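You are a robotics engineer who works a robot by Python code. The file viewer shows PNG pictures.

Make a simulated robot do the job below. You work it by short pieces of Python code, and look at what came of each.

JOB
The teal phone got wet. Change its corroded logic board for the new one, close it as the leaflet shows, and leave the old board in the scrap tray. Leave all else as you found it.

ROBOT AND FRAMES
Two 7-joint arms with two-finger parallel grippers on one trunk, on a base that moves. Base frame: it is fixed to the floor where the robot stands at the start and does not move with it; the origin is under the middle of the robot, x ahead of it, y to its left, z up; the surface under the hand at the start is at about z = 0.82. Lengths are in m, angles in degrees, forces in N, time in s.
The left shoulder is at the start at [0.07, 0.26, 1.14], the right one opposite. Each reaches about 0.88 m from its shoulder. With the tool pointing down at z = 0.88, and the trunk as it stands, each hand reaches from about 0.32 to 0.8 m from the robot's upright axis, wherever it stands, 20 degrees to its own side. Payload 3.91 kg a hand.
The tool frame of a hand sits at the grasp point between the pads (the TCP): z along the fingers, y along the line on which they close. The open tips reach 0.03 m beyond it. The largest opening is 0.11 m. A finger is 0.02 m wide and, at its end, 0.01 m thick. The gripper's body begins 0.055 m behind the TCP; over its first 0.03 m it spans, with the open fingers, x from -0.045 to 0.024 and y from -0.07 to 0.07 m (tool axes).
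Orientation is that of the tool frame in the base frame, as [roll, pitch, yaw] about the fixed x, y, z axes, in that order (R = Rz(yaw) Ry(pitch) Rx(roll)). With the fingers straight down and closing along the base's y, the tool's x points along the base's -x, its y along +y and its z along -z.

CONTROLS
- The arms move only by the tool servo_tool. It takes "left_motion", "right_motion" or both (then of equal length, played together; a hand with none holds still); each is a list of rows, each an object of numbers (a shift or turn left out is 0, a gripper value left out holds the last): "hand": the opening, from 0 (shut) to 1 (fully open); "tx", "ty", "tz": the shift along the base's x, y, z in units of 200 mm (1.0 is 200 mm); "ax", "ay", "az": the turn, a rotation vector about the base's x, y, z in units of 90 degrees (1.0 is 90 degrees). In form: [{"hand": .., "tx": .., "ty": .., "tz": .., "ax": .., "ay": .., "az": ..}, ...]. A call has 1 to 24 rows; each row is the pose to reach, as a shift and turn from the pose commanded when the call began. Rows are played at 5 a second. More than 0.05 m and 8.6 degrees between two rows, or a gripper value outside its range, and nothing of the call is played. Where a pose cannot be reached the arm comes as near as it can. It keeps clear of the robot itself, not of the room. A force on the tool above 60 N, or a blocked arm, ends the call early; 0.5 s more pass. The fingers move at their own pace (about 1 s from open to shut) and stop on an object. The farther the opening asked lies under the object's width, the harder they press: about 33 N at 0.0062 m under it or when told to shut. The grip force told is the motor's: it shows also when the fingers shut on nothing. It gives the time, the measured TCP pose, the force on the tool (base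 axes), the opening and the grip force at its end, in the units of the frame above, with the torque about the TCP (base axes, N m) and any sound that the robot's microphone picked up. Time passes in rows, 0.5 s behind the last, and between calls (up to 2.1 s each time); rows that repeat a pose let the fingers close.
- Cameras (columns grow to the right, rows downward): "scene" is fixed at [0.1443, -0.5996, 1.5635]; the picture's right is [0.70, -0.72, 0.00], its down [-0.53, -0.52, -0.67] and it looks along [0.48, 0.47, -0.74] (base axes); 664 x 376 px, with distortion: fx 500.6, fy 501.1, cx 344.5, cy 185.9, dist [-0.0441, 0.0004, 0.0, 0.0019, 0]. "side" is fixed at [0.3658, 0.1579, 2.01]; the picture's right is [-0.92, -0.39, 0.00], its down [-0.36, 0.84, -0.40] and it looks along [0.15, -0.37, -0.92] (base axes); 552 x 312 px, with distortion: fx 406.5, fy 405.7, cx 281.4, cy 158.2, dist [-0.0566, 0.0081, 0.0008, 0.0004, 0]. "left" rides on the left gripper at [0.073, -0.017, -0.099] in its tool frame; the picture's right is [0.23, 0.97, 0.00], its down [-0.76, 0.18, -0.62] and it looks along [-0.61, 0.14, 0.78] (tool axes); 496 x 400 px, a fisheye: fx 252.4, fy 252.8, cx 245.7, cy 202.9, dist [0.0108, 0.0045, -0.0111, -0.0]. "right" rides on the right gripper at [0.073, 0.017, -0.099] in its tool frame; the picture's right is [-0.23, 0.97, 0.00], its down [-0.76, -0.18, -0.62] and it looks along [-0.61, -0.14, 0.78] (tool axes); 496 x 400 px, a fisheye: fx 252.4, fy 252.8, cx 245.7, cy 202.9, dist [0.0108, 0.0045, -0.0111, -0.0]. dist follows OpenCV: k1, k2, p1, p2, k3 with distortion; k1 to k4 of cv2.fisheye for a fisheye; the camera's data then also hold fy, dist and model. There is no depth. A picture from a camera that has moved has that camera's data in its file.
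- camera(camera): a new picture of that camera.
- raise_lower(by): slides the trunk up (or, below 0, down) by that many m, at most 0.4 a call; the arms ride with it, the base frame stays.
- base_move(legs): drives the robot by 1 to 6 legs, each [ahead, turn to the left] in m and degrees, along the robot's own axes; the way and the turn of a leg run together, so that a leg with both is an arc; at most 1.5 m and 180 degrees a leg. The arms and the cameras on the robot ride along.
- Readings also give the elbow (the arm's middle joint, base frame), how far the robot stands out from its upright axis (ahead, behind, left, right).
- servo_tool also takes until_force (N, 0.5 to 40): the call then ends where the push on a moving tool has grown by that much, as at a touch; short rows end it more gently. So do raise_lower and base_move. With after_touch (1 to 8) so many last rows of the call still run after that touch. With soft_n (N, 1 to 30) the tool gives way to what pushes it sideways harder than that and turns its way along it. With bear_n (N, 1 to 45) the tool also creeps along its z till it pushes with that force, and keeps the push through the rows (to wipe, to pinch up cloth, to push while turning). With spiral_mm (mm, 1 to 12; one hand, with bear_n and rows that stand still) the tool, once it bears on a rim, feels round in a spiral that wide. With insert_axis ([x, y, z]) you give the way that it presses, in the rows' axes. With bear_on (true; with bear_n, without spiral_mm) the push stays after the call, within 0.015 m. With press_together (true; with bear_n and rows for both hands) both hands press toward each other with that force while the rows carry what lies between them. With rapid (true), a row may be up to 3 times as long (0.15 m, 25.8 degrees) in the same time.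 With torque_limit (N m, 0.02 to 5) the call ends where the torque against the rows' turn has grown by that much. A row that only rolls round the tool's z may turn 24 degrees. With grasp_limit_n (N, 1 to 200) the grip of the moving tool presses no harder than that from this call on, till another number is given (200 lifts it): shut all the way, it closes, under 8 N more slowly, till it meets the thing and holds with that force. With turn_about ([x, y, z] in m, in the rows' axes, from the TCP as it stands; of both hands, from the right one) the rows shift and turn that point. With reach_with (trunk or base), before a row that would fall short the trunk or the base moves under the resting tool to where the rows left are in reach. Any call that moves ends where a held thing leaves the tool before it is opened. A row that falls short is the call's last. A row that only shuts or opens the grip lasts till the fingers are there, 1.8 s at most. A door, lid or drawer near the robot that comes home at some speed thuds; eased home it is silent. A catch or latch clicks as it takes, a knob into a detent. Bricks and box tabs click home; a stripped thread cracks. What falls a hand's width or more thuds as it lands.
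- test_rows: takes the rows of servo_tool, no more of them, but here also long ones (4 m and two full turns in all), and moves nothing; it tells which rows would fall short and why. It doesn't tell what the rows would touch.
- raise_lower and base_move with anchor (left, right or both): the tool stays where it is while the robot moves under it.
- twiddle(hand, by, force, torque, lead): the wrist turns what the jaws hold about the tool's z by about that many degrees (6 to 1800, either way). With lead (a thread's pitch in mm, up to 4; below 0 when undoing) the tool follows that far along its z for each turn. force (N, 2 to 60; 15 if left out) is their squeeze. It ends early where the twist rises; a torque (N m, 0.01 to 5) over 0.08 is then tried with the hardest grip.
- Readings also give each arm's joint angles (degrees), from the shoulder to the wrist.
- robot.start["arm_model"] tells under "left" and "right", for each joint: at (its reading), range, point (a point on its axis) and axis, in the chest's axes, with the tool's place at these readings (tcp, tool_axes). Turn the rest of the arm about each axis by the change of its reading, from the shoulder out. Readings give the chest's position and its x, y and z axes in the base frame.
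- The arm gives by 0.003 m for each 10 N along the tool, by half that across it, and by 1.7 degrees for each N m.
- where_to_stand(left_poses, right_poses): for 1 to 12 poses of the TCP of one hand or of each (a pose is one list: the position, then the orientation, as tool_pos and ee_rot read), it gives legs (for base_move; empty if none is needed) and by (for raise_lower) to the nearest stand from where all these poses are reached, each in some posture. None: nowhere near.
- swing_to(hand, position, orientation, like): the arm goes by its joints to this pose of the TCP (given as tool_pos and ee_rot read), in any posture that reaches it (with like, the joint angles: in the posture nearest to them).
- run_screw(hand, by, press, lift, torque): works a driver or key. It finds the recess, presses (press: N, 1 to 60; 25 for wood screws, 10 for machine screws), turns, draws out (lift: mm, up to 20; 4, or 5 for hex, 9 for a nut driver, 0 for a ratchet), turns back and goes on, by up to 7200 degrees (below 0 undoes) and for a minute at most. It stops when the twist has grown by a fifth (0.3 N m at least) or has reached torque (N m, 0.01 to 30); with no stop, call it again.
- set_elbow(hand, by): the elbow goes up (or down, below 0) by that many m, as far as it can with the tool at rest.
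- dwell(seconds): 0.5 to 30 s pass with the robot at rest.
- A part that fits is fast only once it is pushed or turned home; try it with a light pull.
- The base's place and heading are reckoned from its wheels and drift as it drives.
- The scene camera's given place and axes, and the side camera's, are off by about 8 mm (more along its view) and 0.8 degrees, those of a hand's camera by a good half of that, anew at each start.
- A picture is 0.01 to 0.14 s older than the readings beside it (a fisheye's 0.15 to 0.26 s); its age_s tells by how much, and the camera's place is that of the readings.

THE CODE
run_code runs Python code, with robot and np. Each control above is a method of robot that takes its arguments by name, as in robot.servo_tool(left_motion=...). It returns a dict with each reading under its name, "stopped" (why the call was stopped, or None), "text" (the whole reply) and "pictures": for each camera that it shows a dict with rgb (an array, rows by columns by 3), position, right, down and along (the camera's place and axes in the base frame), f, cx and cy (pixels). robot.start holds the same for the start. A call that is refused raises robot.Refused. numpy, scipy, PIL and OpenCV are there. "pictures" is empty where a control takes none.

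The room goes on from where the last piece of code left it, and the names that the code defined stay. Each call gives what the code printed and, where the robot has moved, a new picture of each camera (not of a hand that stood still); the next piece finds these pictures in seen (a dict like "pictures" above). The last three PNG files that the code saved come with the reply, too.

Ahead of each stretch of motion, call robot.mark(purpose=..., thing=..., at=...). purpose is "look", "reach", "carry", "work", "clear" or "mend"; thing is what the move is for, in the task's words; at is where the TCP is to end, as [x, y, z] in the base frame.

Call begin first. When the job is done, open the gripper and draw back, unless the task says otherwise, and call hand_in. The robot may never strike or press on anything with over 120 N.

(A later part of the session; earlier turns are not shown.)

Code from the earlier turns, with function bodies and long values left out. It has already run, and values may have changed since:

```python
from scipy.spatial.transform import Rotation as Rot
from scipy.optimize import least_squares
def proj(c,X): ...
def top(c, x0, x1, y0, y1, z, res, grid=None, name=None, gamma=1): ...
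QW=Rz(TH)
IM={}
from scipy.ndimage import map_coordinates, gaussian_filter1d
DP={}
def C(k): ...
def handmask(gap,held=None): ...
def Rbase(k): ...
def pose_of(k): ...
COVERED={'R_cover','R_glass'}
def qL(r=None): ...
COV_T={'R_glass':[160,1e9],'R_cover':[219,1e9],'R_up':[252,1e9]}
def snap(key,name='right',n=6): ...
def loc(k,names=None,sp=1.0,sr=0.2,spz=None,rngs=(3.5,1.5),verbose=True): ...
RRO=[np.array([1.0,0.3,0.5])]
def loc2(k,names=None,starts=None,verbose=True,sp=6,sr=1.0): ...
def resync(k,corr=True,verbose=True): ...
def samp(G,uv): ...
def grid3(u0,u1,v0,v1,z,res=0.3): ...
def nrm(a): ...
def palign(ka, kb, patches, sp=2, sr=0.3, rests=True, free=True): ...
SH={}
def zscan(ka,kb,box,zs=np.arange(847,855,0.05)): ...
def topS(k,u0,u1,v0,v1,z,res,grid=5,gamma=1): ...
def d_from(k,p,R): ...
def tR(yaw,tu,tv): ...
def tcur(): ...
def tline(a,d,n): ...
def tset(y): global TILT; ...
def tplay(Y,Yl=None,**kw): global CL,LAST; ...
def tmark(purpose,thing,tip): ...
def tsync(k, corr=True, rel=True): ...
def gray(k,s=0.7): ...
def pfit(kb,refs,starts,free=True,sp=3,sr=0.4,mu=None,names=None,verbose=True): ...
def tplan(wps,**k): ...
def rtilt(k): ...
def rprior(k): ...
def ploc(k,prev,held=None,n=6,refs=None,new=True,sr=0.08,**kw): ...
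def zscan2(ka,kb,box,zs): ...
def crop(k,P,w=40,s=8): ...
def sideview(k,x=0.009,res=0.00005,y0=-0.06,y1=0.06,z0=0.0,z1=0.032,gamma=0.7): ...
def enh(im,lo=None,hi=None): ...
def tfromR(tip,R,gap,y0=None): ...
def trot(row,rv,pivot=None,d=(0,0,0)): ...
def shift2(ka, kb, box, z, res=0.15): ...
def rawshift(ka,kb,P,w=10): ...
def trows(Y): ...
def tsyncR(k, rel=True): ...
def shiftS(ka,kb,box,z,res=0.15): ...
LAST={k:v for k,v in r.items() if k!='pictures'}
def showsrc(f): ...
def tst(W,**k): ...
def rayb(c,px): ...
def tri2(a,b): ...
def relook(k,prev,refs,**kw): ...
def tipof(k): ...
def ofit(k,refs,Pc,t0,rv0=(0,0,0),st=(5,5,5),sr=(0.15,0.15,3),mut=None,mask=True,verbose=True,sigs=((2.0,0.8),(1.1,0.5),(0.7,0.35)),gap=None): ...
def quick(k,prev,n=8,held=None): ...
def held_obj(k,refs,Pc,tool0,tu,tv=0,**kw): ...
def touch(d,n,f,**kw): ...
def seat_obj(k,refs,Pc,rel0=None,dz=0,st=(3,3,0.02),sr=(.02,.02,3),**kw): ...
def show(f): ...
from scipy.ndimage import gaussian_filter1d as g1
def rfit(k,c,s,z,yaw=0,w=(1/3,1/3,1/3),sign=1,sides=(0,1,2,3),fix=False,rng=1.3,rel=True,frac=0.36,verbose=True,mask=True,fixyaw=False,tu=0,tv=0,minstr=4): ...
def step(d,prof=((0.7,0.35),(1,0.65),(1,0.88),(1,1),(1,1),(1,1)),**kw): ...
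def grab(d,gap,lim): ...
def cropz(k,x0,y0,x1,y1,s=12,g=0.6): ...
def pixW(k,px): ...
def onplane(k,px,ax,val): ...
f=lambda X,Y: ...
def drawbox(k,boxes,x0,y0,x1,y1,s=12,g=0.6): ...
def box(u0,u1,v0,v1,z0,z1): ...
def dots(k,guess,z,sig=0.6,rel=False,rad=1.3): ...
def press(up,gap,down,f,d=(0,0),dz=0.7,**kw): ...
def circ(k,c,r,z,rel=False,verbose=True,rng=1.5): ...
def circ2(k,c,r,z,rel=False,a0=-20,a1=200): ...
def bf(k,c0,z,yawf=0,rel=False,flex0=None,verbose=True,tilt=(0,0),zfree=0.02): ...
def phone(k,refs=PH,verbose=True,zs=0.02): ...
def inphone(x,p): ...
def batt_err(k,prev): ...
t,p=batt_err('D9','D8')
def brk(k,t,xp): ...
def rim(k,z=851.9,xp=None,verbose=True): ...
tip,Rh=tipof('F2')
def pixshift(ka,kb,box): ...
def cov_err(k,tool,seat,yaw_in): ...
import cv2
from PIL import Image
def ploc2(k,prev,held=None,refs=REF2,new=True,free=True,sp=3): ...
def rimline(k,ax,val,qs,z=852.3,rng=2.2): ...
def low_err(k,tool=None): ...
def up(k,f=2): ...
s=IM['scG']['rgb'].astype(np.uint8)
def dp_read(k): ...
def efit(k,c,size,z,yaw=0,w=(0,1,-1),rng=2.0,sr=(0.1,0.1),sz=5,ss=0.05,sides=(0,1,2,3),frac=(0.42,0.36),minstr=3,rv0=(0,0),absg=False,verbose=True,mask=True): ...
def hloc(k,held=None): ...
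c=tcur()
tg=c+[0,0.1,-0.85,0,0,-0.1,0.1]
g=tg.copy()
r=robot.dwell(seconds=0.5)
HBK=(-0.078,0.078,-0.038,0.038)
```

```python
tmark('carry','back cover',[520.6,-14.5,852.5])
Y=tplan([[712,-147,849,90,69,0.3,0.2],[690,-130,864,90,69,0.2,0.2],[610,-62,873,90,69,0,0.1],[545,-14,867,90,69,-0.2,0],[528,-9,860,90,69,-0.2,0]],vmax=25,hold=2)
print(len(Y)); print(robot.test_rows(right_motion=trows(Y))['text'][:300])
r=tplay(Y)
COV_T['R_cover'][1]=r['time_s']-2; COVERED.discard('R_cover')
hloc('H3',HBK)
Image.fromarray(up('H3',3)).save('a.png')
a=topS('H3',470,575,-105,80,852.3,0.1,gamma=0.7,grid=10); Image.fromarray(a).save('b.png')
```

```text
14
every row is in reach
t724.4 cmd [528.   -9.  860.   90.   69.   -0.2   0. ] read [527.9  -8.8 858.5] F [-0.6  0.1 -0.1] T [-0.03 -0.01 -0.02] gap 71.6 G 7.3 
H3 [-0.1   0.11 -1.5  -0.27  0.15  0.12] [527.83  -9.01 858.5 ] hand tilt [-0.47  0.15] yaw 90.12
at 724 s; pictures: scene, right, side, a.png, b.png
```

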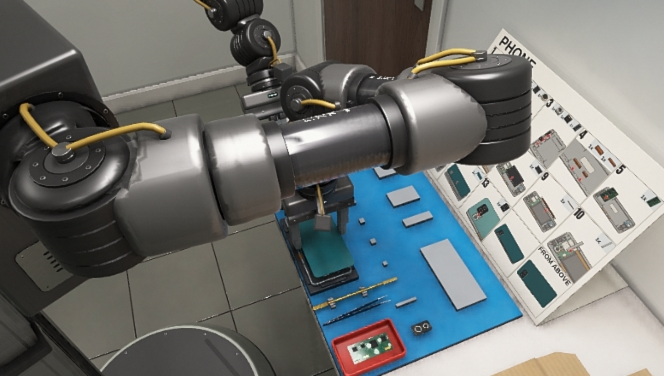

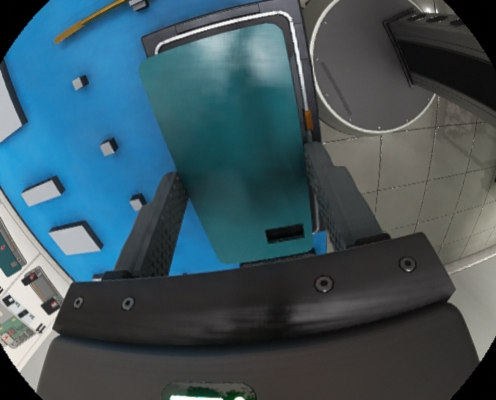

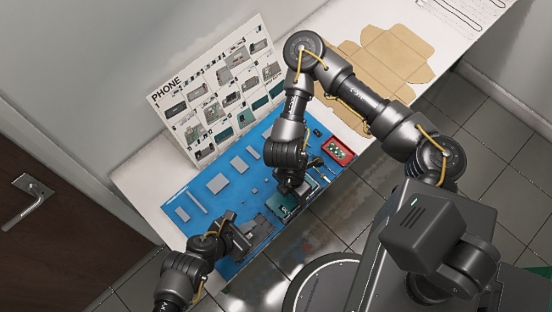

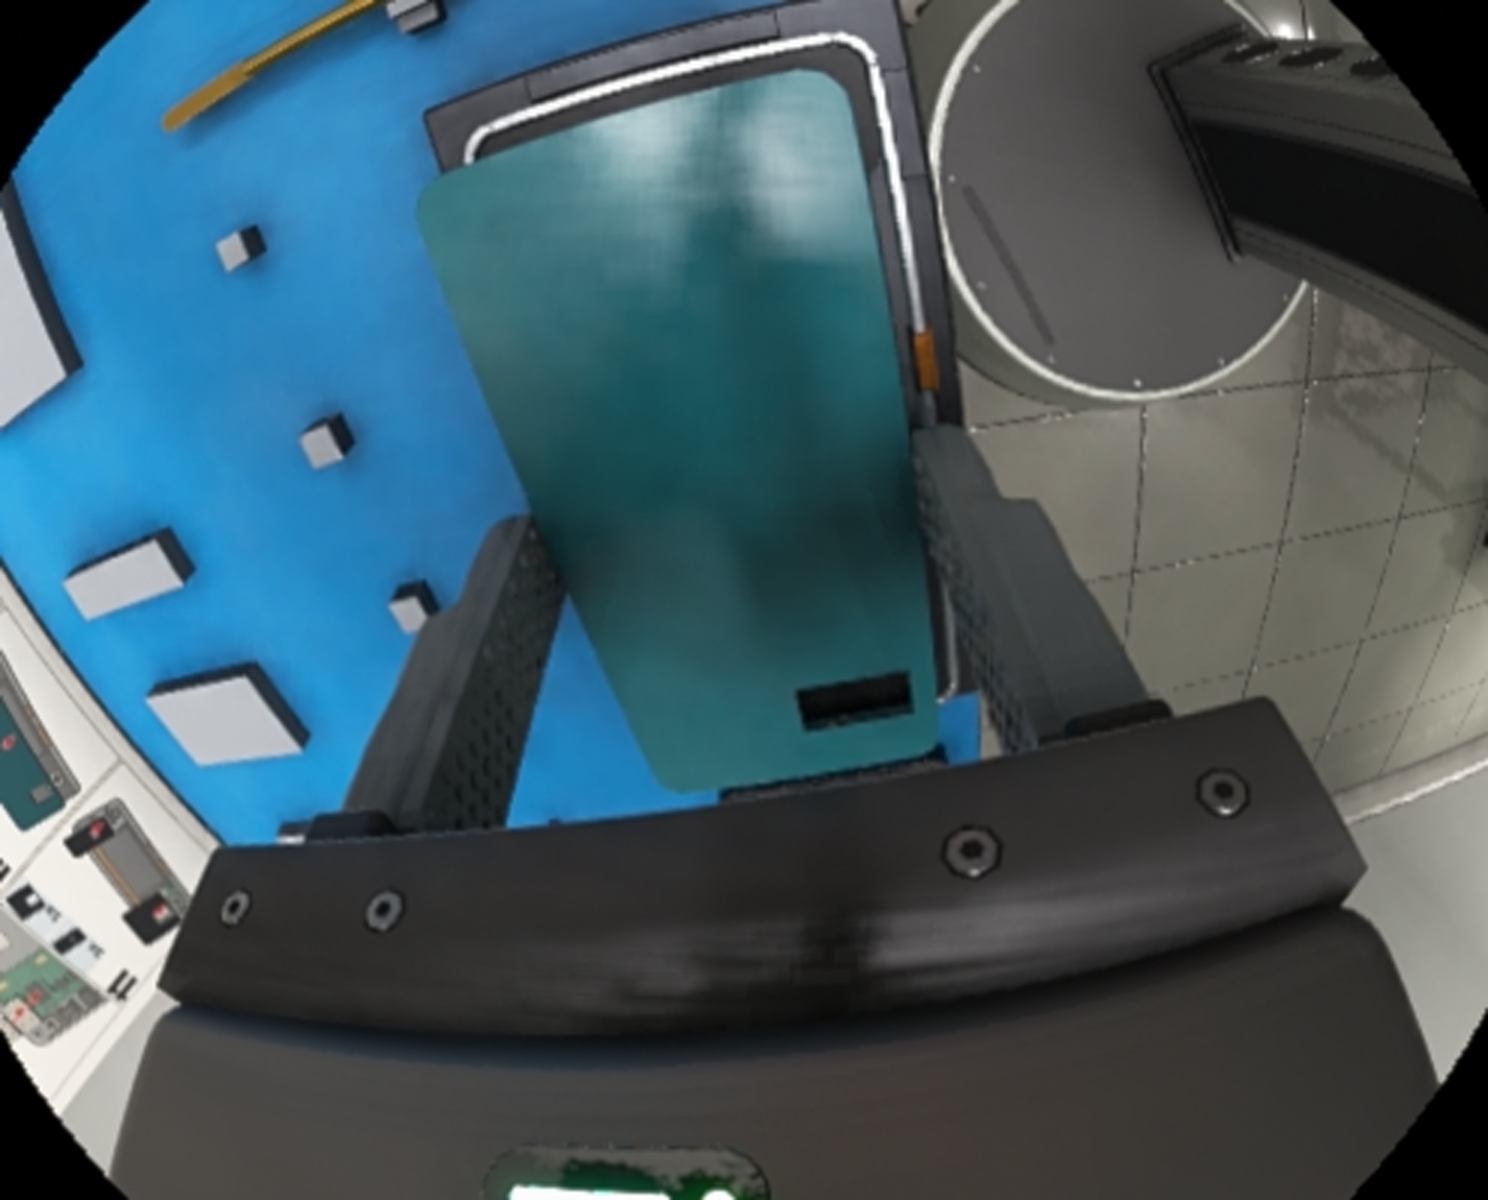

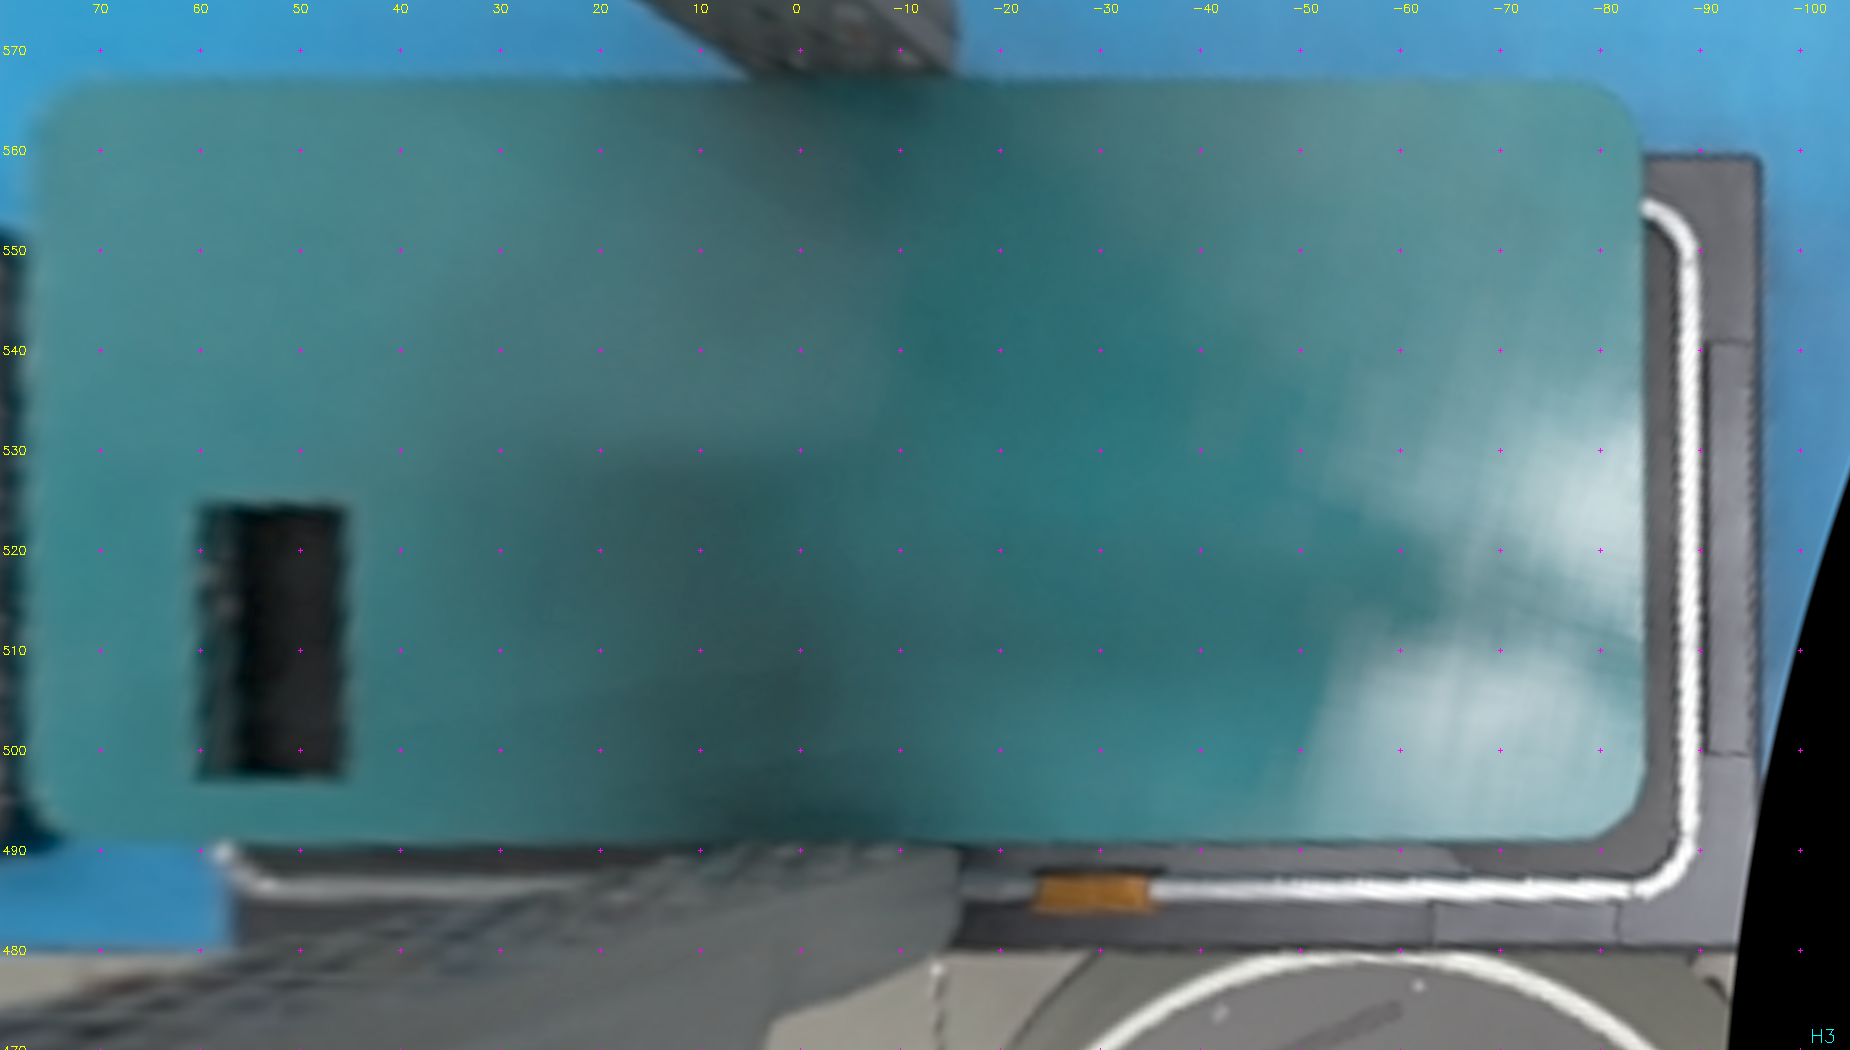

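```python
dp0=DP['H3'].copy()
try:
    t=pfit('H3',[('G7',(608,622,-60,-45,841),1),('G7',(608,622,-12,3,841),1)],[dp0.copy()],free=False,sr=0.15,mu=dp0.copy())
except Exception as e: print('ERR',e)
print(DP['H3'],SH['H3'])
def back_err(k,zc=None):
    a=rimline(k,0,486,np.r_[np.arange(-80,-39,1.5),np.arange(28,50,1.5)]); b=rimline(k,1,-88.8,np.arange(496,546,1.5))
    pa=np.polyfit(a[:,0],a[:,1],1); pb=np.polyfit(b[:,0],b[:,1],1); print('   rim -u at v=-14: %.2f, at -60: %.2f yaw %.2f | -v at 520: %.2f yaw %.2f'%(np.polyval(pa,-14),np.polyval(pa,-60),-np.degrees(pa[0]),np.polyval(pb,520.7),np.degrees(pb[0])),len(a),len(b))
    return np.array([np.polyval(pa,-14)+34.9,np.polyval(pb,520.7)+74.5,-np.degrees(pa[0]),np.degrees(pb[0])])
s=back_err('H3'); print(s)
tip,Rh=tipof('H3'); p=tip+Rh@[-0.49,0.07,-2.05]; print(p)
x=efit('H3',p[:2],(71.7,151.3),p[2],yaw=0.1,rng=1.5,sr=(1,1),w=(-1,1,0),absg=True)
x=efit('H3',p[:2],(71.7,151.3),p[2],yaw=0.1,rng=1.5,sr=(1,1),w=(0,1,-1),absg=True)
print(pixshift('H2','H3',(255,220,305,250)))
```

```text
H3 tip [531.42  -9.99 859.06] rel [531.42  -9.99] tilt [0.49 0.77 0.86] rms 0.34 (2491) edges 69/118
[ 3.75443741 -1.20311344 -0.93898596  0.4902941   0.76989849  0.86454002] [0. 0.]
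Traceback (most recent call last):
  File "code509", line 10, in <module>
    s=back_err('H3'); print(s)
  File "code509", line 8, in back_err
    pa=np.polyfit(a[:,0],a[:,1],1); pb=np.polyfit(b[:,0],b[:,1],1); print('   rim -u at v=-14: %.2f, at -60: %.2f yaw %.2f | -v at 520: %.2f yaw %.2f'%(np.polyval(pa,-14),np.polyval(pa,-60),-np.degrees(pa[0]),np.polyval(pb,520.7),np.degrees(pb[0])),len(a),len(b))
                  ~^^^^^
IndexError: too many indices for array: array is 1-dimensional, but 2 were indexed
at 724 s; pictures: none, as the robot has not moved
```

```python
DP['H3']=dp0.copy()
def rr_sd(P,a,b,r):
    q=np.abs(P[:,:2])-[a/2-r,b/2-r]; return np.linalg.norm(np.maximum(q,0),axis=1)+np.minimum(q.max(1),0)-r
def rr_pts(a,b,r,ds=1.2):
    o=[]
    for q in np.arange(-b/2+r,b/2-r,ds): o+= [(a/2,q,1,0),(-a/2,q,-1,0)]
    for q in np.arange(-a/2+r,a/2-r,ds): o+= [(q,b/2,0,1),(q,-b/2,0,-1)]
    for sx in (1,-1):
        for sy in (1,-1):
            for t in np.linspace(0,np.pi/2,14): o.append((sx*(a/2-r+r*np.cos(t)),sy*(b/2-r+r*np.sin(t)),sx*np.cos(t),sy*np.sin(t)))
    return np.array(o)
def rimfit(k,x0,occl=None,r=6.3,sr=(0.3,0.3),sz=3,fr=1.0,size=(69.8,149.0),verbose=True):
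    cam=C(k); M=handmask(IM[k]['read']['right_finger_gap'],None); G=IM[k]['rgb'].astype(float).min(2); cp=np.array(cam['position'])*1000
    if occl is not None: M=M|occl
    x=np.r_[x0,r].astype(float); x0=x.copy()
    for rg in (2.2,1.8):
        R=Rot.from_rotvec(np.radians(x[3:6])).as_matrix(); obs=[]
        for px,py,nx,ny in rr_pts(*size,x[6]):
            if px<-34 and -38<py-14<10: continue
            d=np.arange(-rg,rg,0.05); P=np.c_[px+nx*d,py+ny*d,0*d]@R.T+x[:3]; uv=proj(cam,P/1000)
            if uv.min()<2 or uv[:,0].max()>493 or uv[:,1].max()>397 or M[uv[::8,1].round().astype(int),uv[::8,0].round().astype(int)].any(): continue
            prof=map_coordinates(G,[uv[:,1],uv[:,0]],order=3,prefilter=False); i=prof.argmax(); base=max(prof[:5].mean(),prof[-5:].mean())
            if i<10 or i>len(d)-10 or prof[i]-base<15: continue
            w=np.clip(prof-(prof[i]+base)/2,0,None); dd=(d*w).sum()/w.sum(); obs.append(R@np.r_[px+nx*dd,py+ny*dd,0]+x[:3])
        D=np.array(obs)-cp
        def f(y):
            R=Rot.from_rotvec(np.radians(y[3:6])).as_matrix(); o=R.T@(cp-y[:3]); Dl=D@R; P=o+Dl*(-o[2]/Dl[:,2])[:,None]
            return np.r_[rr_sd(P,*size,y[6])/0.15,(y-x0)/np.r_[5,5,sz,sr[0],sr[1],5,fr]*2]
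        s=least_squares(f,x,loss='soft_l1'); x=s.x
    if verbose: print('  ',k,'rim',x[:3].round(2),'rot',x[3:6].round(2),'r %.2f n %d mad %.2f'%(x[6],len(obs),np.median(abs(s.fun[:-7]))*.15))
    return x
def covmask(k,x,grow=0.3):
    R=Rot.from_rotvec(np.radians(x[3:6])).as_matrix(); p=rr_pts(x[6]+grow,x[7]+grow,7); p=p[np.argsort(np.arctan2(p[:,1],p[:,0]))]
    uv=proj(C(k),(np.c_[p[:,:2],np.zeros(len(p))]@R.T+x[:3])/1000); M=np.zeros((400,496),np.uint8); cv2.fillPoly(M,[uv.round().astype(np.int32)],1); return M>0
tip,Rh=tipof('H3'); p=tip+Rh@[-0.49,0.07,-2.05]; print(tip,p)
xc=efit('H3',p[:2],(71.7,151.3),p[2],yaw=0.1,rng=1.5,sr=(1,1),w=(-1,1,0),absg=True)
xc2=efit('H3',p[:2],(71.7,151.3),p[2],yaw=0.1,rng=1.5,sr=(1,1),w=(0,1,-1),absg=True)
print(pixshift('H2','H3',(255,220,305,250)))
xr=rimfit('H3',[520.9,-14.3,852.3,0,0,0],occl=covmask('H3',xc))
for k in ['F11','F10','G7','o0']: rimfit(k,[520.9,-14.3,852.3,0,0,0])
```

```text
[527.83388555  -9.00904463 858.50111334] [527.76828475  -8.50239727 860.5472084 ]
   H3 c [527.74  -8.48 860.67] rot [0.3  0.04 0.07] size [ 71.7 151.3] n [75, 0, 60, 47] mad 0.05 | c-tip [-0.1   0.52  2.17] tool [-0.51  0.1  -2.17]
   H3 c [527.71  -8.48 860.51] rot [0.4  0.   0.15] size [ 71.7 151.3] n [75, 0, 17, 28] mad 0.05 | c-tip [-0.13  0.53  2.01] tool [-0.51  0.13 -2.02]
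Traceback (most recent call last):
  File "code510", line 38, in <module>
    print(pixshift('H2','H3',(255,220,305,250)))
          ~~~~~~~~^^^^^^^^^^^^^^^^^^^^^^^^^^^^^
  File "code473", line 4, in pixshift
    cc,W_=cv2.findTransformECC(hp(A),hp(B),W_,cv2.MOTION_TRANSLATION,(3,50,1e-5),None,1); return W_[:,2].round(2),round(cc,2)
          ~~~~~~~~~~~~~~~~~~~~^^^^^^^^^^^^^^^^^^^^^^^^^^^^^^^^^^^^^^^^^^^^^^^^^^^^^^^^^^
cv2.error: OpenCV(4.12.0) /io/opencv/modules/video/src/ecc.cpp:589: error: (-7:Iterations do not converge) The algorithm stopped before its convergence. The correlation is going to be minimized. Images may be uncorrelated or non-overlapped in function 'findTransformECC'
at 724 s; pictures: none, as the robot has not moved
```

```python
xr=rimfit('H3',[520.9,-14.3,852.3,0,0,0],occl=covmask('H3',xc))
xr1=rimfit('H3',[520.9,-14.3,852.3,0,0,0],occl=covmask('H3',xc),sr=(1,1))
for k in ['F11','F10','G7','o0']: rimfit(k,[520.9,-14.3,852.3,0,0,0],sr=(1,1))
print('cover - rim',(xc[:6]-xr[:6]).round(2),(xc[:6]-xr1[:6]).round(2))
```

```text
H3 rim [520.56 -14.56 850.24] rot [ 0.15  0.04 -0.04] r 5.98 n 117 mad 0.03
   H3 rim [520.56 -14.57 850.2 ] rot [ 0.17  0.08 -0.05] r 5.96 n 117 mad 0.03
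   F11 rim [520.88 -13.87 852.22] rot [0.04 0.29 0.06] r 6.19 n 266 mad 0.04
   F10 rim [520.85 -14.07 852.43] rot [0.15 0.14 0.04] r 6.20 n 312 mad 0.05
   G7 rim [520.41 -14.14 851.92] rot [ 0.72  0.56 -0.19] r 6.25 n 247 mad 0.04
   o0 rim [520.07 -14.77 851.84] rot [ 0.03 -0.1  -0.04] r 6.11 n 276 mad 0.04
cover - rim [ 7.18  6.08 10.43  0.15  0.    0.11] [ 7.18  6.08 10.47  0.13 -0.04  0.11]
at 724 s; pictures: none, as the robot has not moved
```

```python
xr=rimfit('H3',[520.6,-14.5,851,0,0,0],occl=covmask('H3',xc),r=6.15,fr=0.02,sr=(0.5,0.5))
print('cover - rim',(xc[:6]-xr[:6]).round(2))
print(IM['H3']['read']['right_tool_pos'], LAST['right_tool_pos'])
# holder outline in H3 and in o0 for a second scale check
for k,dz in (('H3',xr[2]-852.3),('o0',851.84-852.3)):
    a=topS(k,472,570,-102,-70,852.3+dz,0.08,gamma=0.7,grid=10)
    b=topS(k,575,690,-60,70,841+dz,0.16,gamma=0.7,grid=10)
    Image.fromarray(np.hstack([a,np.vstack([b,np.zeros((a.shape[0]-b.shape[0],b.shape[1],3),np.uint8)])])).save('a.png' if k=='H3' else 'b.png')
```

```text
H3 rim [520.58 -14.56 850.36] rot [ 0.11  0.06 -0.04] r 6.15 n 114 mad 0.03
cover - rim [ 7.16  6.07 10.31  0.19 -0.02  0.11]
[0.4826, -0.2117, 0.883] [0.4826, -0.2117, 0.883]
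at 724 s; pictures: a.png, b.png
```

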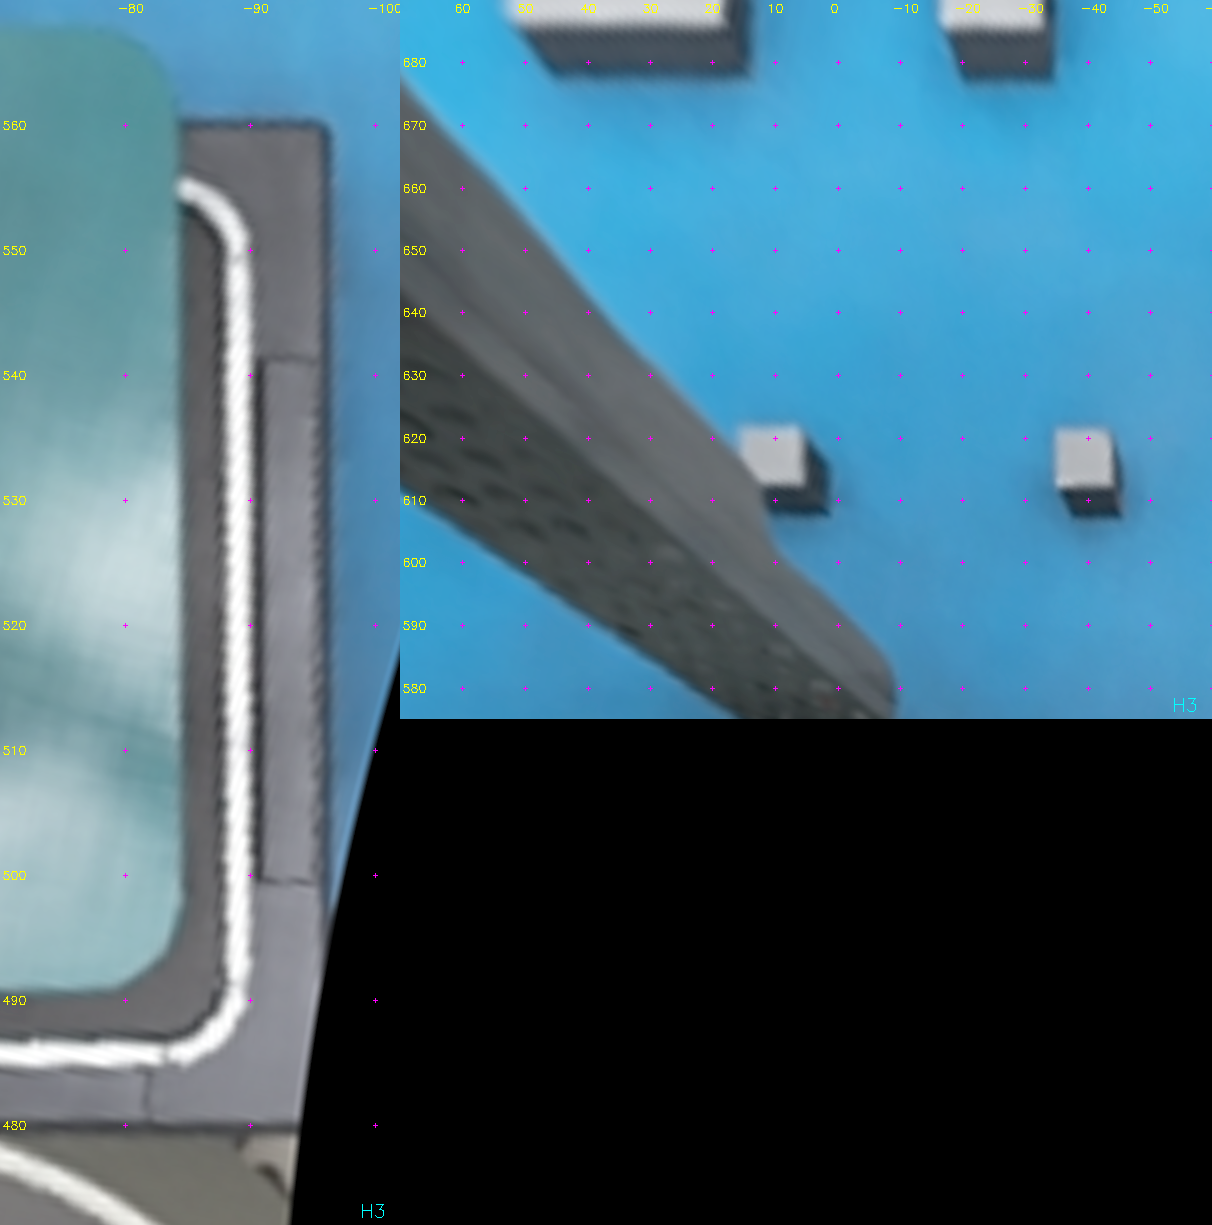

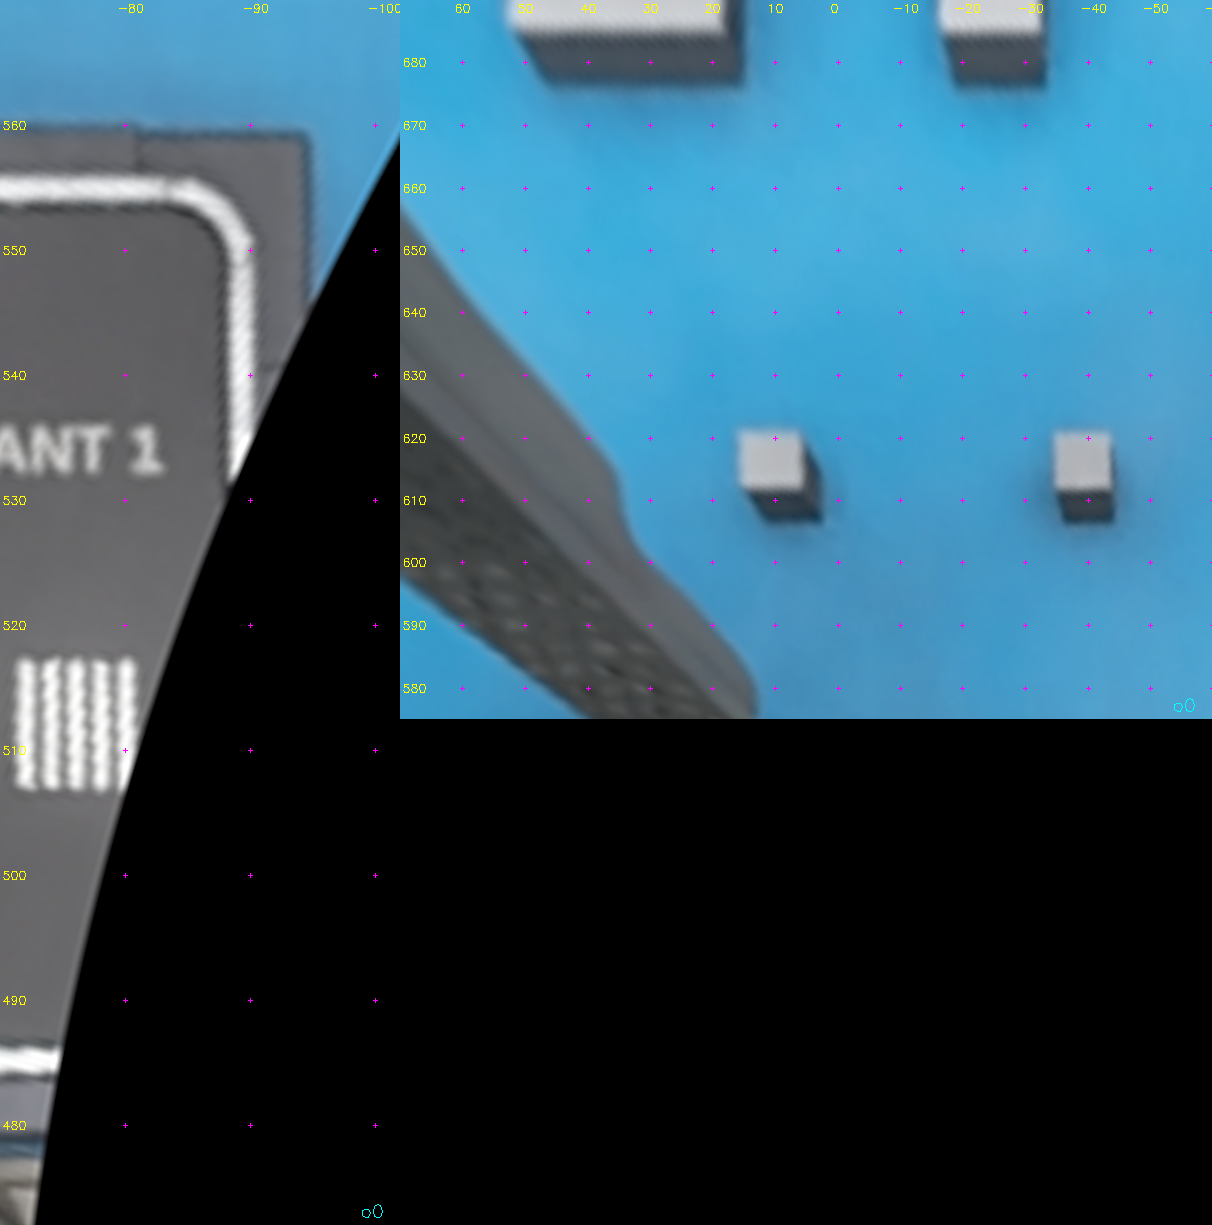

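```python
DP['H3']=dp0+np.r_[0,0,852.3-xr[2],0,0,0]
xc3=efit('H3',xc[:2],(71.7,151.3),xc[2]+1.95,yaw=0.1,rng=1.5,sr=(1,1),w=(-1,1,0),absg=True)
xr3=rimfit('H3',[520.6,-14.5,852.3,0,0,0],occl=covmask('H3',xc3),r=6.15,fr=0.02,sr=(0.5,0.5))
HST=[('H3',(609,624,-46,-32,841),1),('H3',(609,623,-95,-81,841),1),('H3',(682,700,-38,-13,841),1),('H3',(682,700,14,40,841),1),('H3',(559,568,-101,-93,843),1),('H3',(495,558,-101,-95.5,843),1),('H3',(493,546,-95.5,-91.3,847),1),('H3',(474,483,-88,-45,843),1)]
r=step([-5.2,-4.4,-5.6,-0.05,0,-0.1,0])
def back_state(k,seerim=True):
    tip,Rh=tipof(k); p=tip+Rh@[-0.51,0.1,-2.15]
    xs=ofit(k,HST,xr3[:3],xr3[:3],st=(4,4,4),sr=(0.5,0.5,1))
    xc=efit(k,p[:2],(71.7,151.3),p[2],yaw=0.1,rng=1.2,sr=(1,1),w=(-1,1,0),absg=True)
    print('   cover - seat',(p-xs[:3]).round(2),(xc[:3]-xs[:3]).round(2),'rot',(xc[3:6]-xs[3:6]-xr3[3:6]).round(2))
    if seerim:
        try:
            xr=rimfit(k,np.r_[xs[:3],xs[3:6]+xr3[3:6]],occl=covmask(k,xc,-1.5),r=6.15,fr=0.02,sr=(0.05,0.05),sz=0.1); print('   cover - rim',(xc[:6]-xr[:6]).round(2))
        except Exception as e: print('rim not seen')
    a=topS(k,470,575,-105,80,xs[2],0.1,gamma=0.7,grid=10); Image.fromarray(a).save('b.png')
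    return xs,xc
hloc('H4',HBK); xs,xc=back_state('H4')
```

```text
H3 c [527.74  -8.49 862.61] rot [0.3  0.04 0.07] size [ 71.7 151.3] n [75, 0, 60, 47] mad 0.05 | c-tip [-0.1   0.52  2.17] tool [-0.51  0.1  -2.17]
   H3 rim [520.58 -14.56 852.3 ] rot [ 0.11  0.06 -0.04] r 6.15 n 114 mad 0.03
t725.6 cmd [522.8 -13.4 854.4  90.   69.   -0.3   0. ] read [522.6 -15.2 853.3] F [ 0.2 -0.4 -0.4] T [ 0.02 -0.02  0.01] gap 71.6 G 6.5 
H4 [-0.22 -2.   -1.1  -0.27  0.15  0.17] [522.51 -15.52 853.3 ] hand tilt [-0.57  0.15] yaw 90.12
   H4 obj [520.13 -14.52 854.28] rot [ 0.02  0.65 -0.13] obj-tip [-2.39  1.    0.98] tool [-0.99  2.39 -0.98] rms 0.48 n 18785/8
   H4 c [522.8  -15.03 857.49] rot [ 0.91 -0.    0.07] size [ 71.7 151.3] n [73, 0, 63, 47] mad 0.07 | c-tip [0.29 0.48 4.19] tool [-0.44 -0.28 -4.2 ]
   cover - seat [ 2.29 -0.47  1.17] [ 2.68 -0.51  3.21] rot [ 0.78 -0.71  0.24]
rim not seen
at 726 s; pictures: scene, right, side, b.png
```

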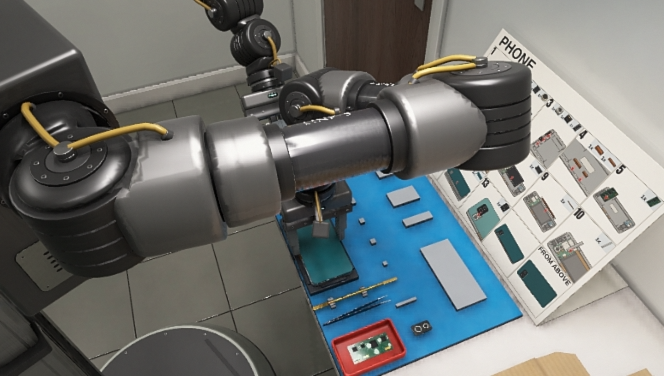

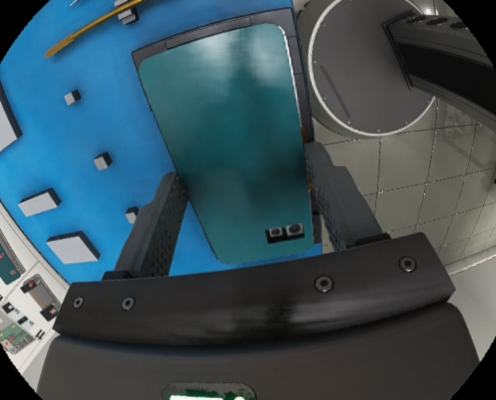

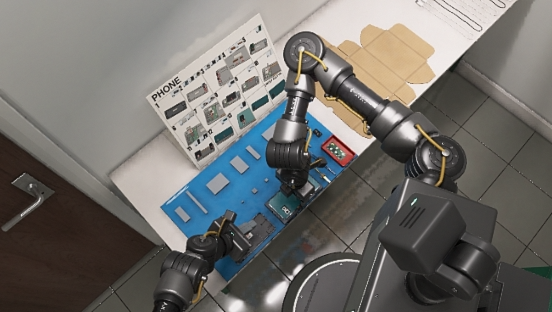

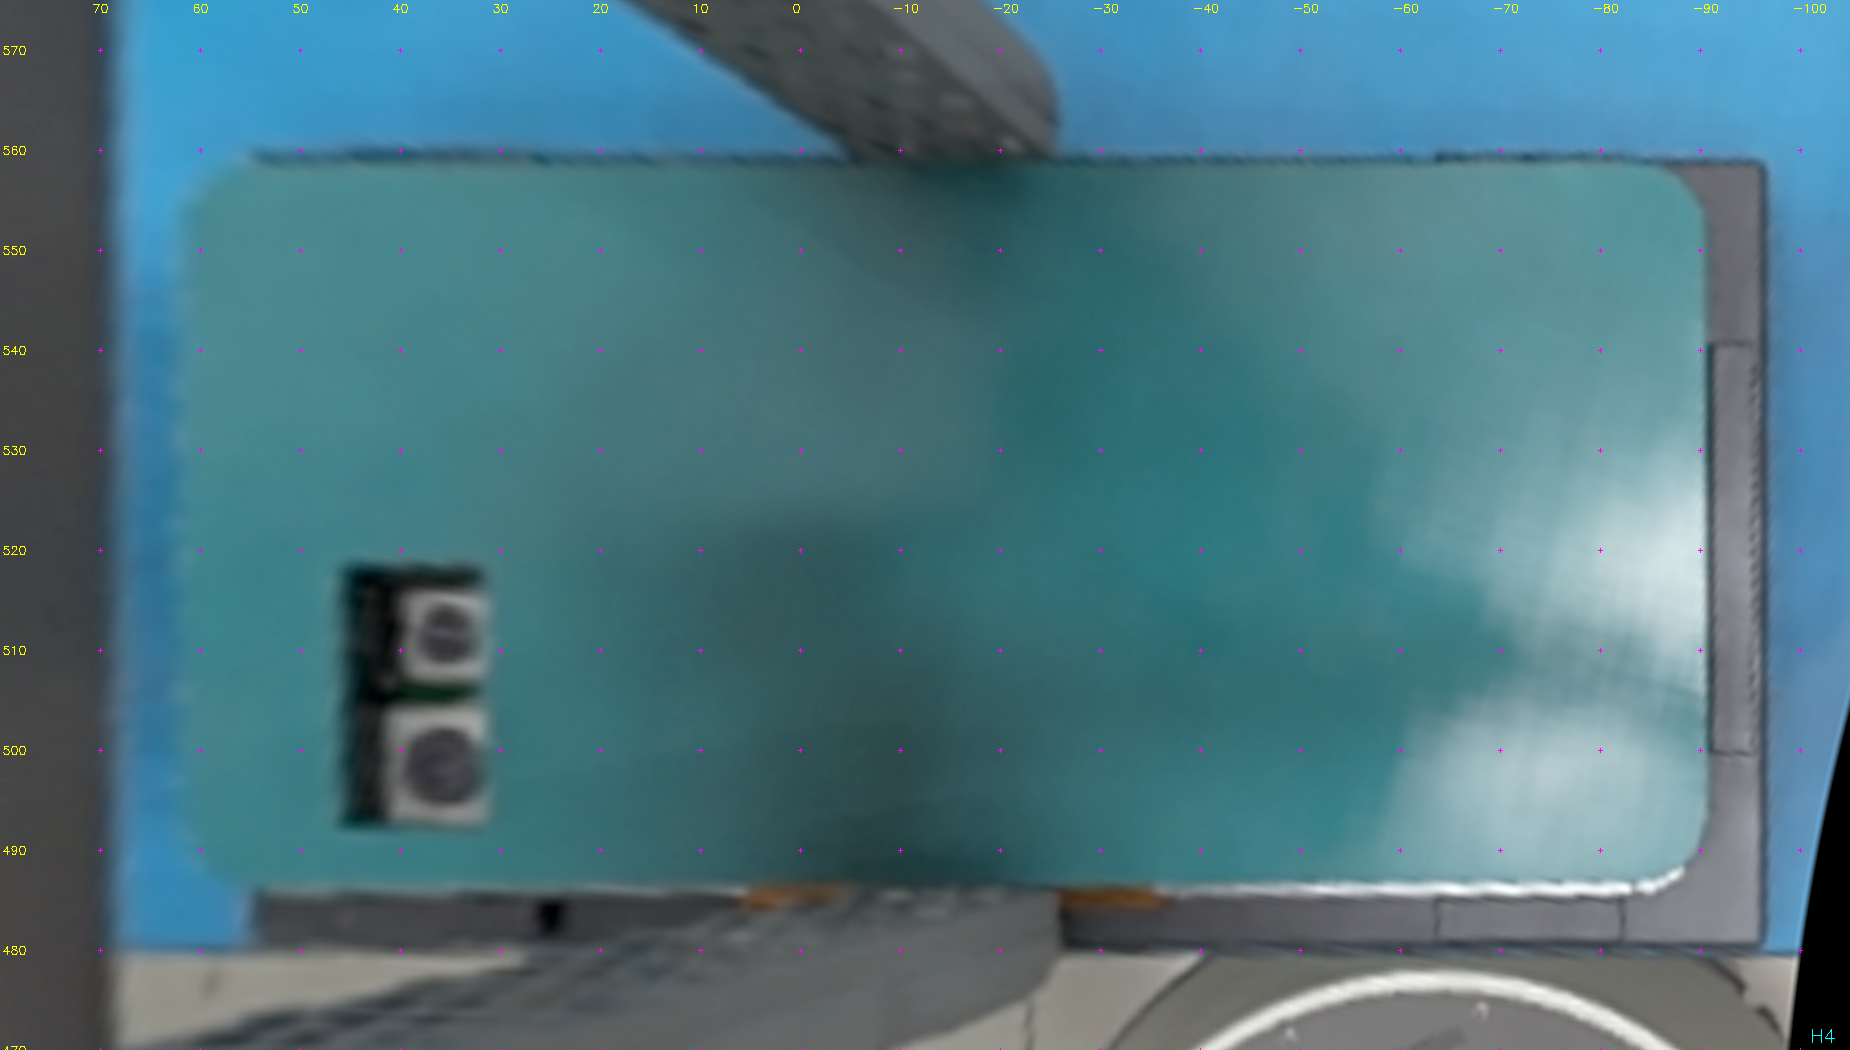

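```python
def rect_pair(ka,kb,u0,u1,v0,v1,z,res=0.1,dz=0):
    A=top(C(ka),u0/1e3,u1/1e3,v0/1e3,v1/1e3,z/1e3,res/1e3); B=top(C(kb),u0/1e3,u1/1e3,v0/1e3,v1/1e3,(z+dz)/1e3,res/1e3); return A,B
def pshift(ka,kb,box,dz=0,res=0.1):
    A,B=rect_pair(ka,kb,*box,res=res,dz=dz); W=np.eye(2,3,dtype=np.float32)
    try: cc,W=cv2.findTransformECC(A.astype(np.float32).mean(2),B.astype(np.float32).mean(2),W,cv2.MOTION_TRANSLATION,(3,100,1e-6),None,5)
    except Exception: return np.array([np.nan]*3)
    return np.array([-W[1,2]*res,-W[0,2]*res,cc])
BX={'s2':(603,628,-52,-28,841),'s1':(603,628,-100,-77,841),'Rlow':(672,700,-42,-8,841),'Rup':(672,700,8,40,841),'Rcov':(675,700,-95,-66,841),'corner+':(561,570,-102,-94,843),'corner-':(474,484,-100,-93,843),'spud':(585,612,-135,-116,842),'blk':(536,546,-96,-92.2,847),'blk2':(494,504,-96,-92.2,847),'blk3':(479,484,-86,-60,847)}
for n,b in BX.items(): print(n,pshift('H3','H4',b).round(2))
a=np.hstack([topS(k,470,720,-140,60,841.5,0.22,gamma=0.7,grid=20) for k in ('H3','H4')]); Image.fromarray(a).save('b.png')
```

```text
s2 [ 0.01 -0.34  0.97]
s1 [-0.09 -0.11  0.98]
Rlow [-0.36 -0.33  0.99]
Rup [-0.47 -0.57  1.  ]
Rcov [-0.24 -0.01  0.99]
corner+ [ 0.11 -0.03  0.97]
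corner- [nan nan nan]
spud [-0.26  0.05  0.95]
blk [0.3  0.11 0.87]
blk2 [ 0.36 -0.33  0.77]
blk3 [-3.85  0.32  0.79]
at 726 s; pictures: b.png
```

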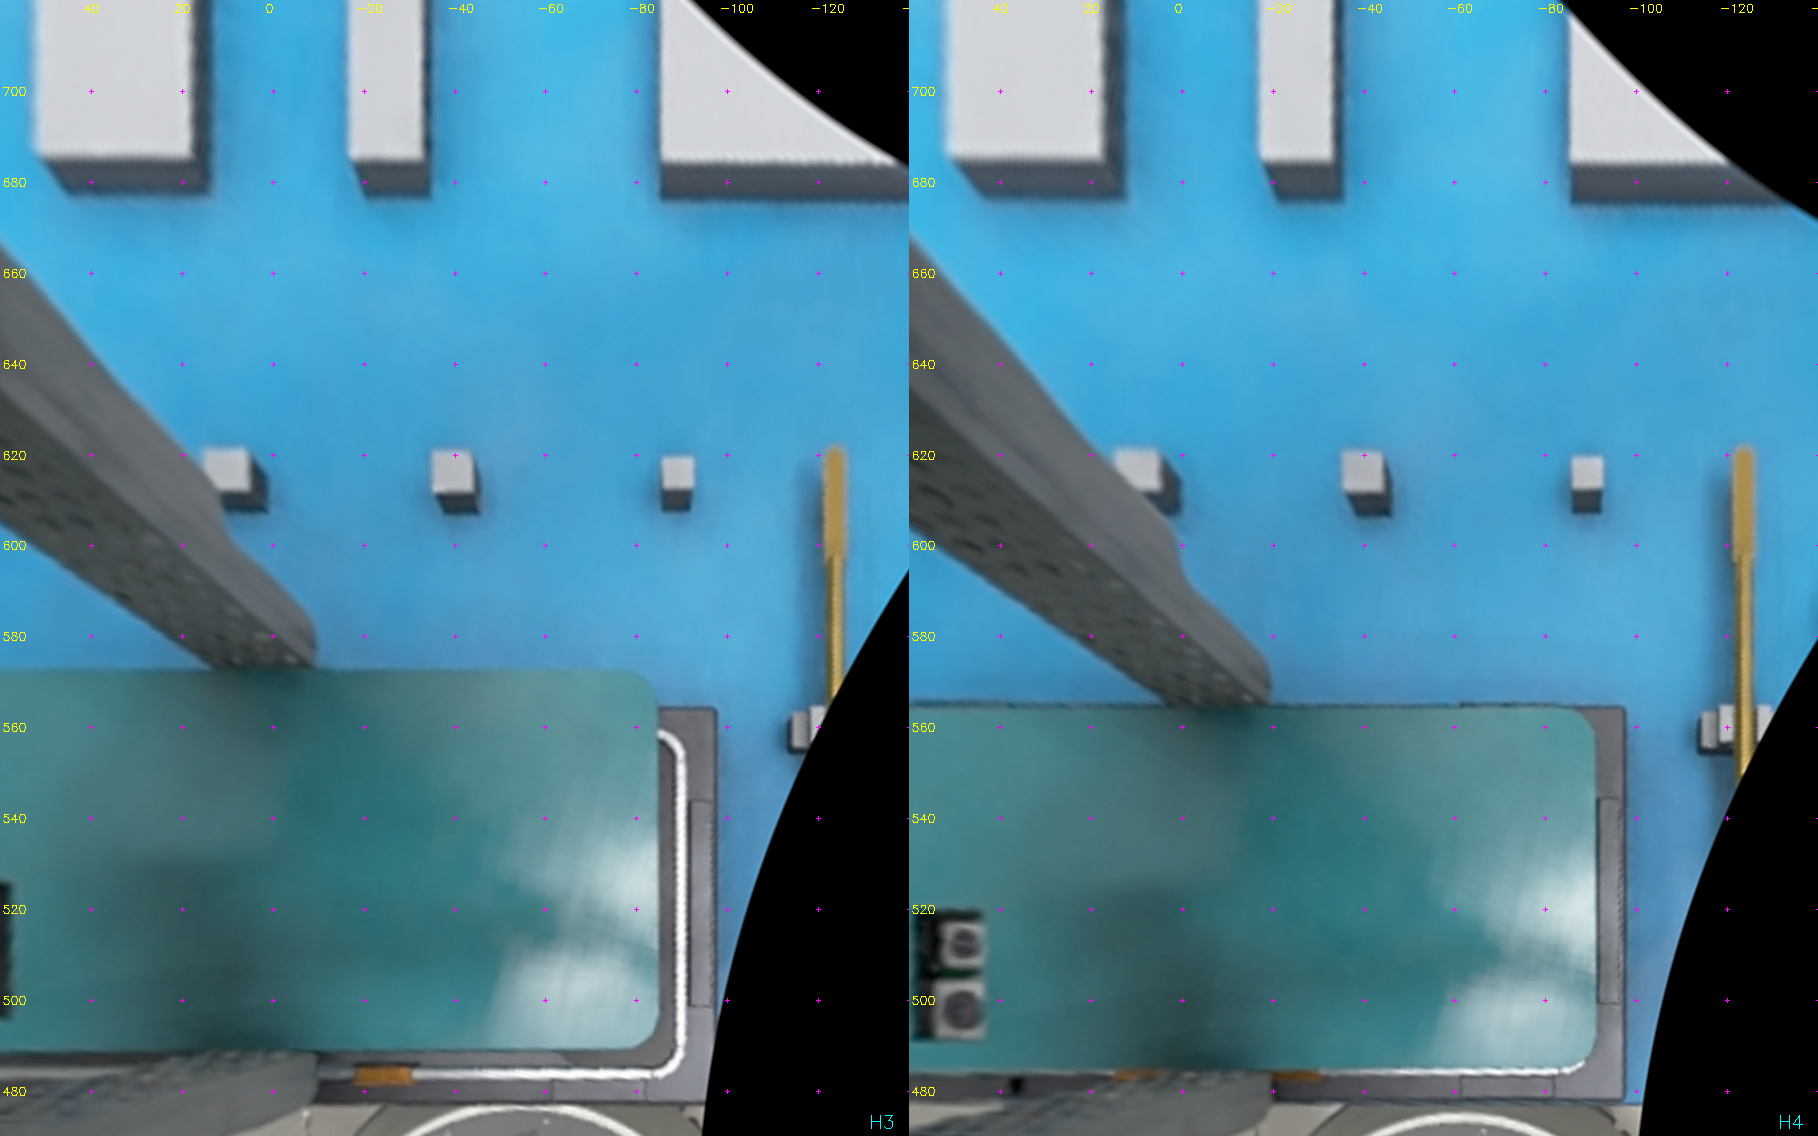

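```python
BX2={n:BX[n] for n in ['s2','s1','Rlow','Rup','Rcov','corner+','spud']}
BX2['blk']=(537,545,-95.3,-91.8,847); BX2['blk2']=(495,503,-95.3,-91.8,847); BX2['edge-v']=(490,555,-101,-94.5,843); BX2['edge-u']=(474,483.5,-60,-38,843)
def reloc(k,ref='H3',BX=BX2,verbose=True):
    for it in range(2):
        cp=np.array(C(k)['position'])*1000; A=[];b=[];nm=[]
        for n,bx in BX.items():
            s=pshift(ref,k,bx)
            if not np.isfinite(s[0]) or s[2]<0.8 or abs(s[:2]).max()>3: continue
            P=np.array([(bx[0]+bx[1])/2,(bx[2]+bx[3])/2,bx[4]]); d=P-cp; h=-d[2]
            # apparent shift for a camera truly displaced by e and turned by w
            for ax in (0,1):
                if n=='edge-v' and ax==0 or n=='edge-u' and ax==1 or (n.startswith('blk') and ax==1): continue
                row=np.zeros(6); row[ax]=-1; row[2]=-d[ax]/h
                for j in range(3):
                    dd=np.cross(np.eye(3)[j],d)*np.pi/180; row[3+j]=-(dd[ax]+d[ax]*dd[2]/h)
                w=1/(0.1*(1+(np.hypot(*d[:2])/h)**2)); A.append(row*w); b.append(s[ax]*w); nm.append(n+'uv'[ax])
        A=np.array(A);b=np.array(b); Pr=np.diag([.2,.2,.2,1/0.3,1/0.3,1/0.3])
        s=least_squares(lambda e:np.r_[A@e-b,Pr@e],np.zeros(6),loss='soft_l1'); e=s.x
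        p0,R0=pose_of(k); pn=cp+e[:3]+Rot.from_rotvec(np.radians(e[3:])).apply(p0*1000-cp)
        DP[k]=DP[k]+np.r_[0,0,0,e[3:]]; DP[k][:3]+=pn-pose_of(k)[0]*1000
    tip,Rh=tipof(k)
    if verbose: print('  ',k,'tip',tip.round(2),'DP',DP[k].round(2),'n',len(b),'rms %.2f'%np.sqrt(np.mean(s.fun[:-6]**2)))
    return tip,Rh
def back_e(k):
    tip,Rh=reloc(k); p=tip+Rh@[-0.51,0.1,-2.15]
    R3=tipof('H3')[1]; rv=np.degrees(Rot.from_matrix(Rh@R3.T).as_rotvec())+xc3[3:6]-xr3[3:6]
    print('   cover - rim',(p-xr3[:3]).round(2),'rot',rv.round(2)); return p-xr3[:3],rv
e,rv=back_e('H4')
```

```text
H4 tip [522.12 -15.44 853.94] DP [-0.6  -1.92 -0.46 -0.28  0.18  0.19] n 15 rms 0.39
   cover - rim [ 1.45 -0.35  3.79] rot [0.09 0.   0.13]
at 726 s; pictures: none, as the robot has not moved
```

```python
r=step([-1.35,0.25,-1.1,-0.1,0,0,0])
hloc('H5',HBK); e,rv=back_e('H5')
a=topS('H5',470,575,-105,80,852.7,0.1,gamma=0.7,grid=10); Image.fromarray(a).save('b.png')
```

```text
t726.9 cmd [521.4 -13.2 853.3  89.9  69.   -0.3   0. ] read [522.  -13.7 852.7] F [-0.   0.1  0.3] T [-0.01 -0.01  0.01] gap 71.6 G 7.2 
H5 [ 0.5  -0.77 -0.6  -0.27  0.25  0.27] [521.84 -14.04 852.7 ] hand tilt [-0.57  0.25] yaw 90.12
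   H5 tip [521.21 -14.76 852.6 ] DP [-0.13 -1.51 -0.7  -0.21  0.24  0.29] n 15 rms 0.23
   cover - rim [0.54 0.33 2.45] rot [0.15 0.07 0.13]
at 727 s; pictures: scene, side, b.png
```

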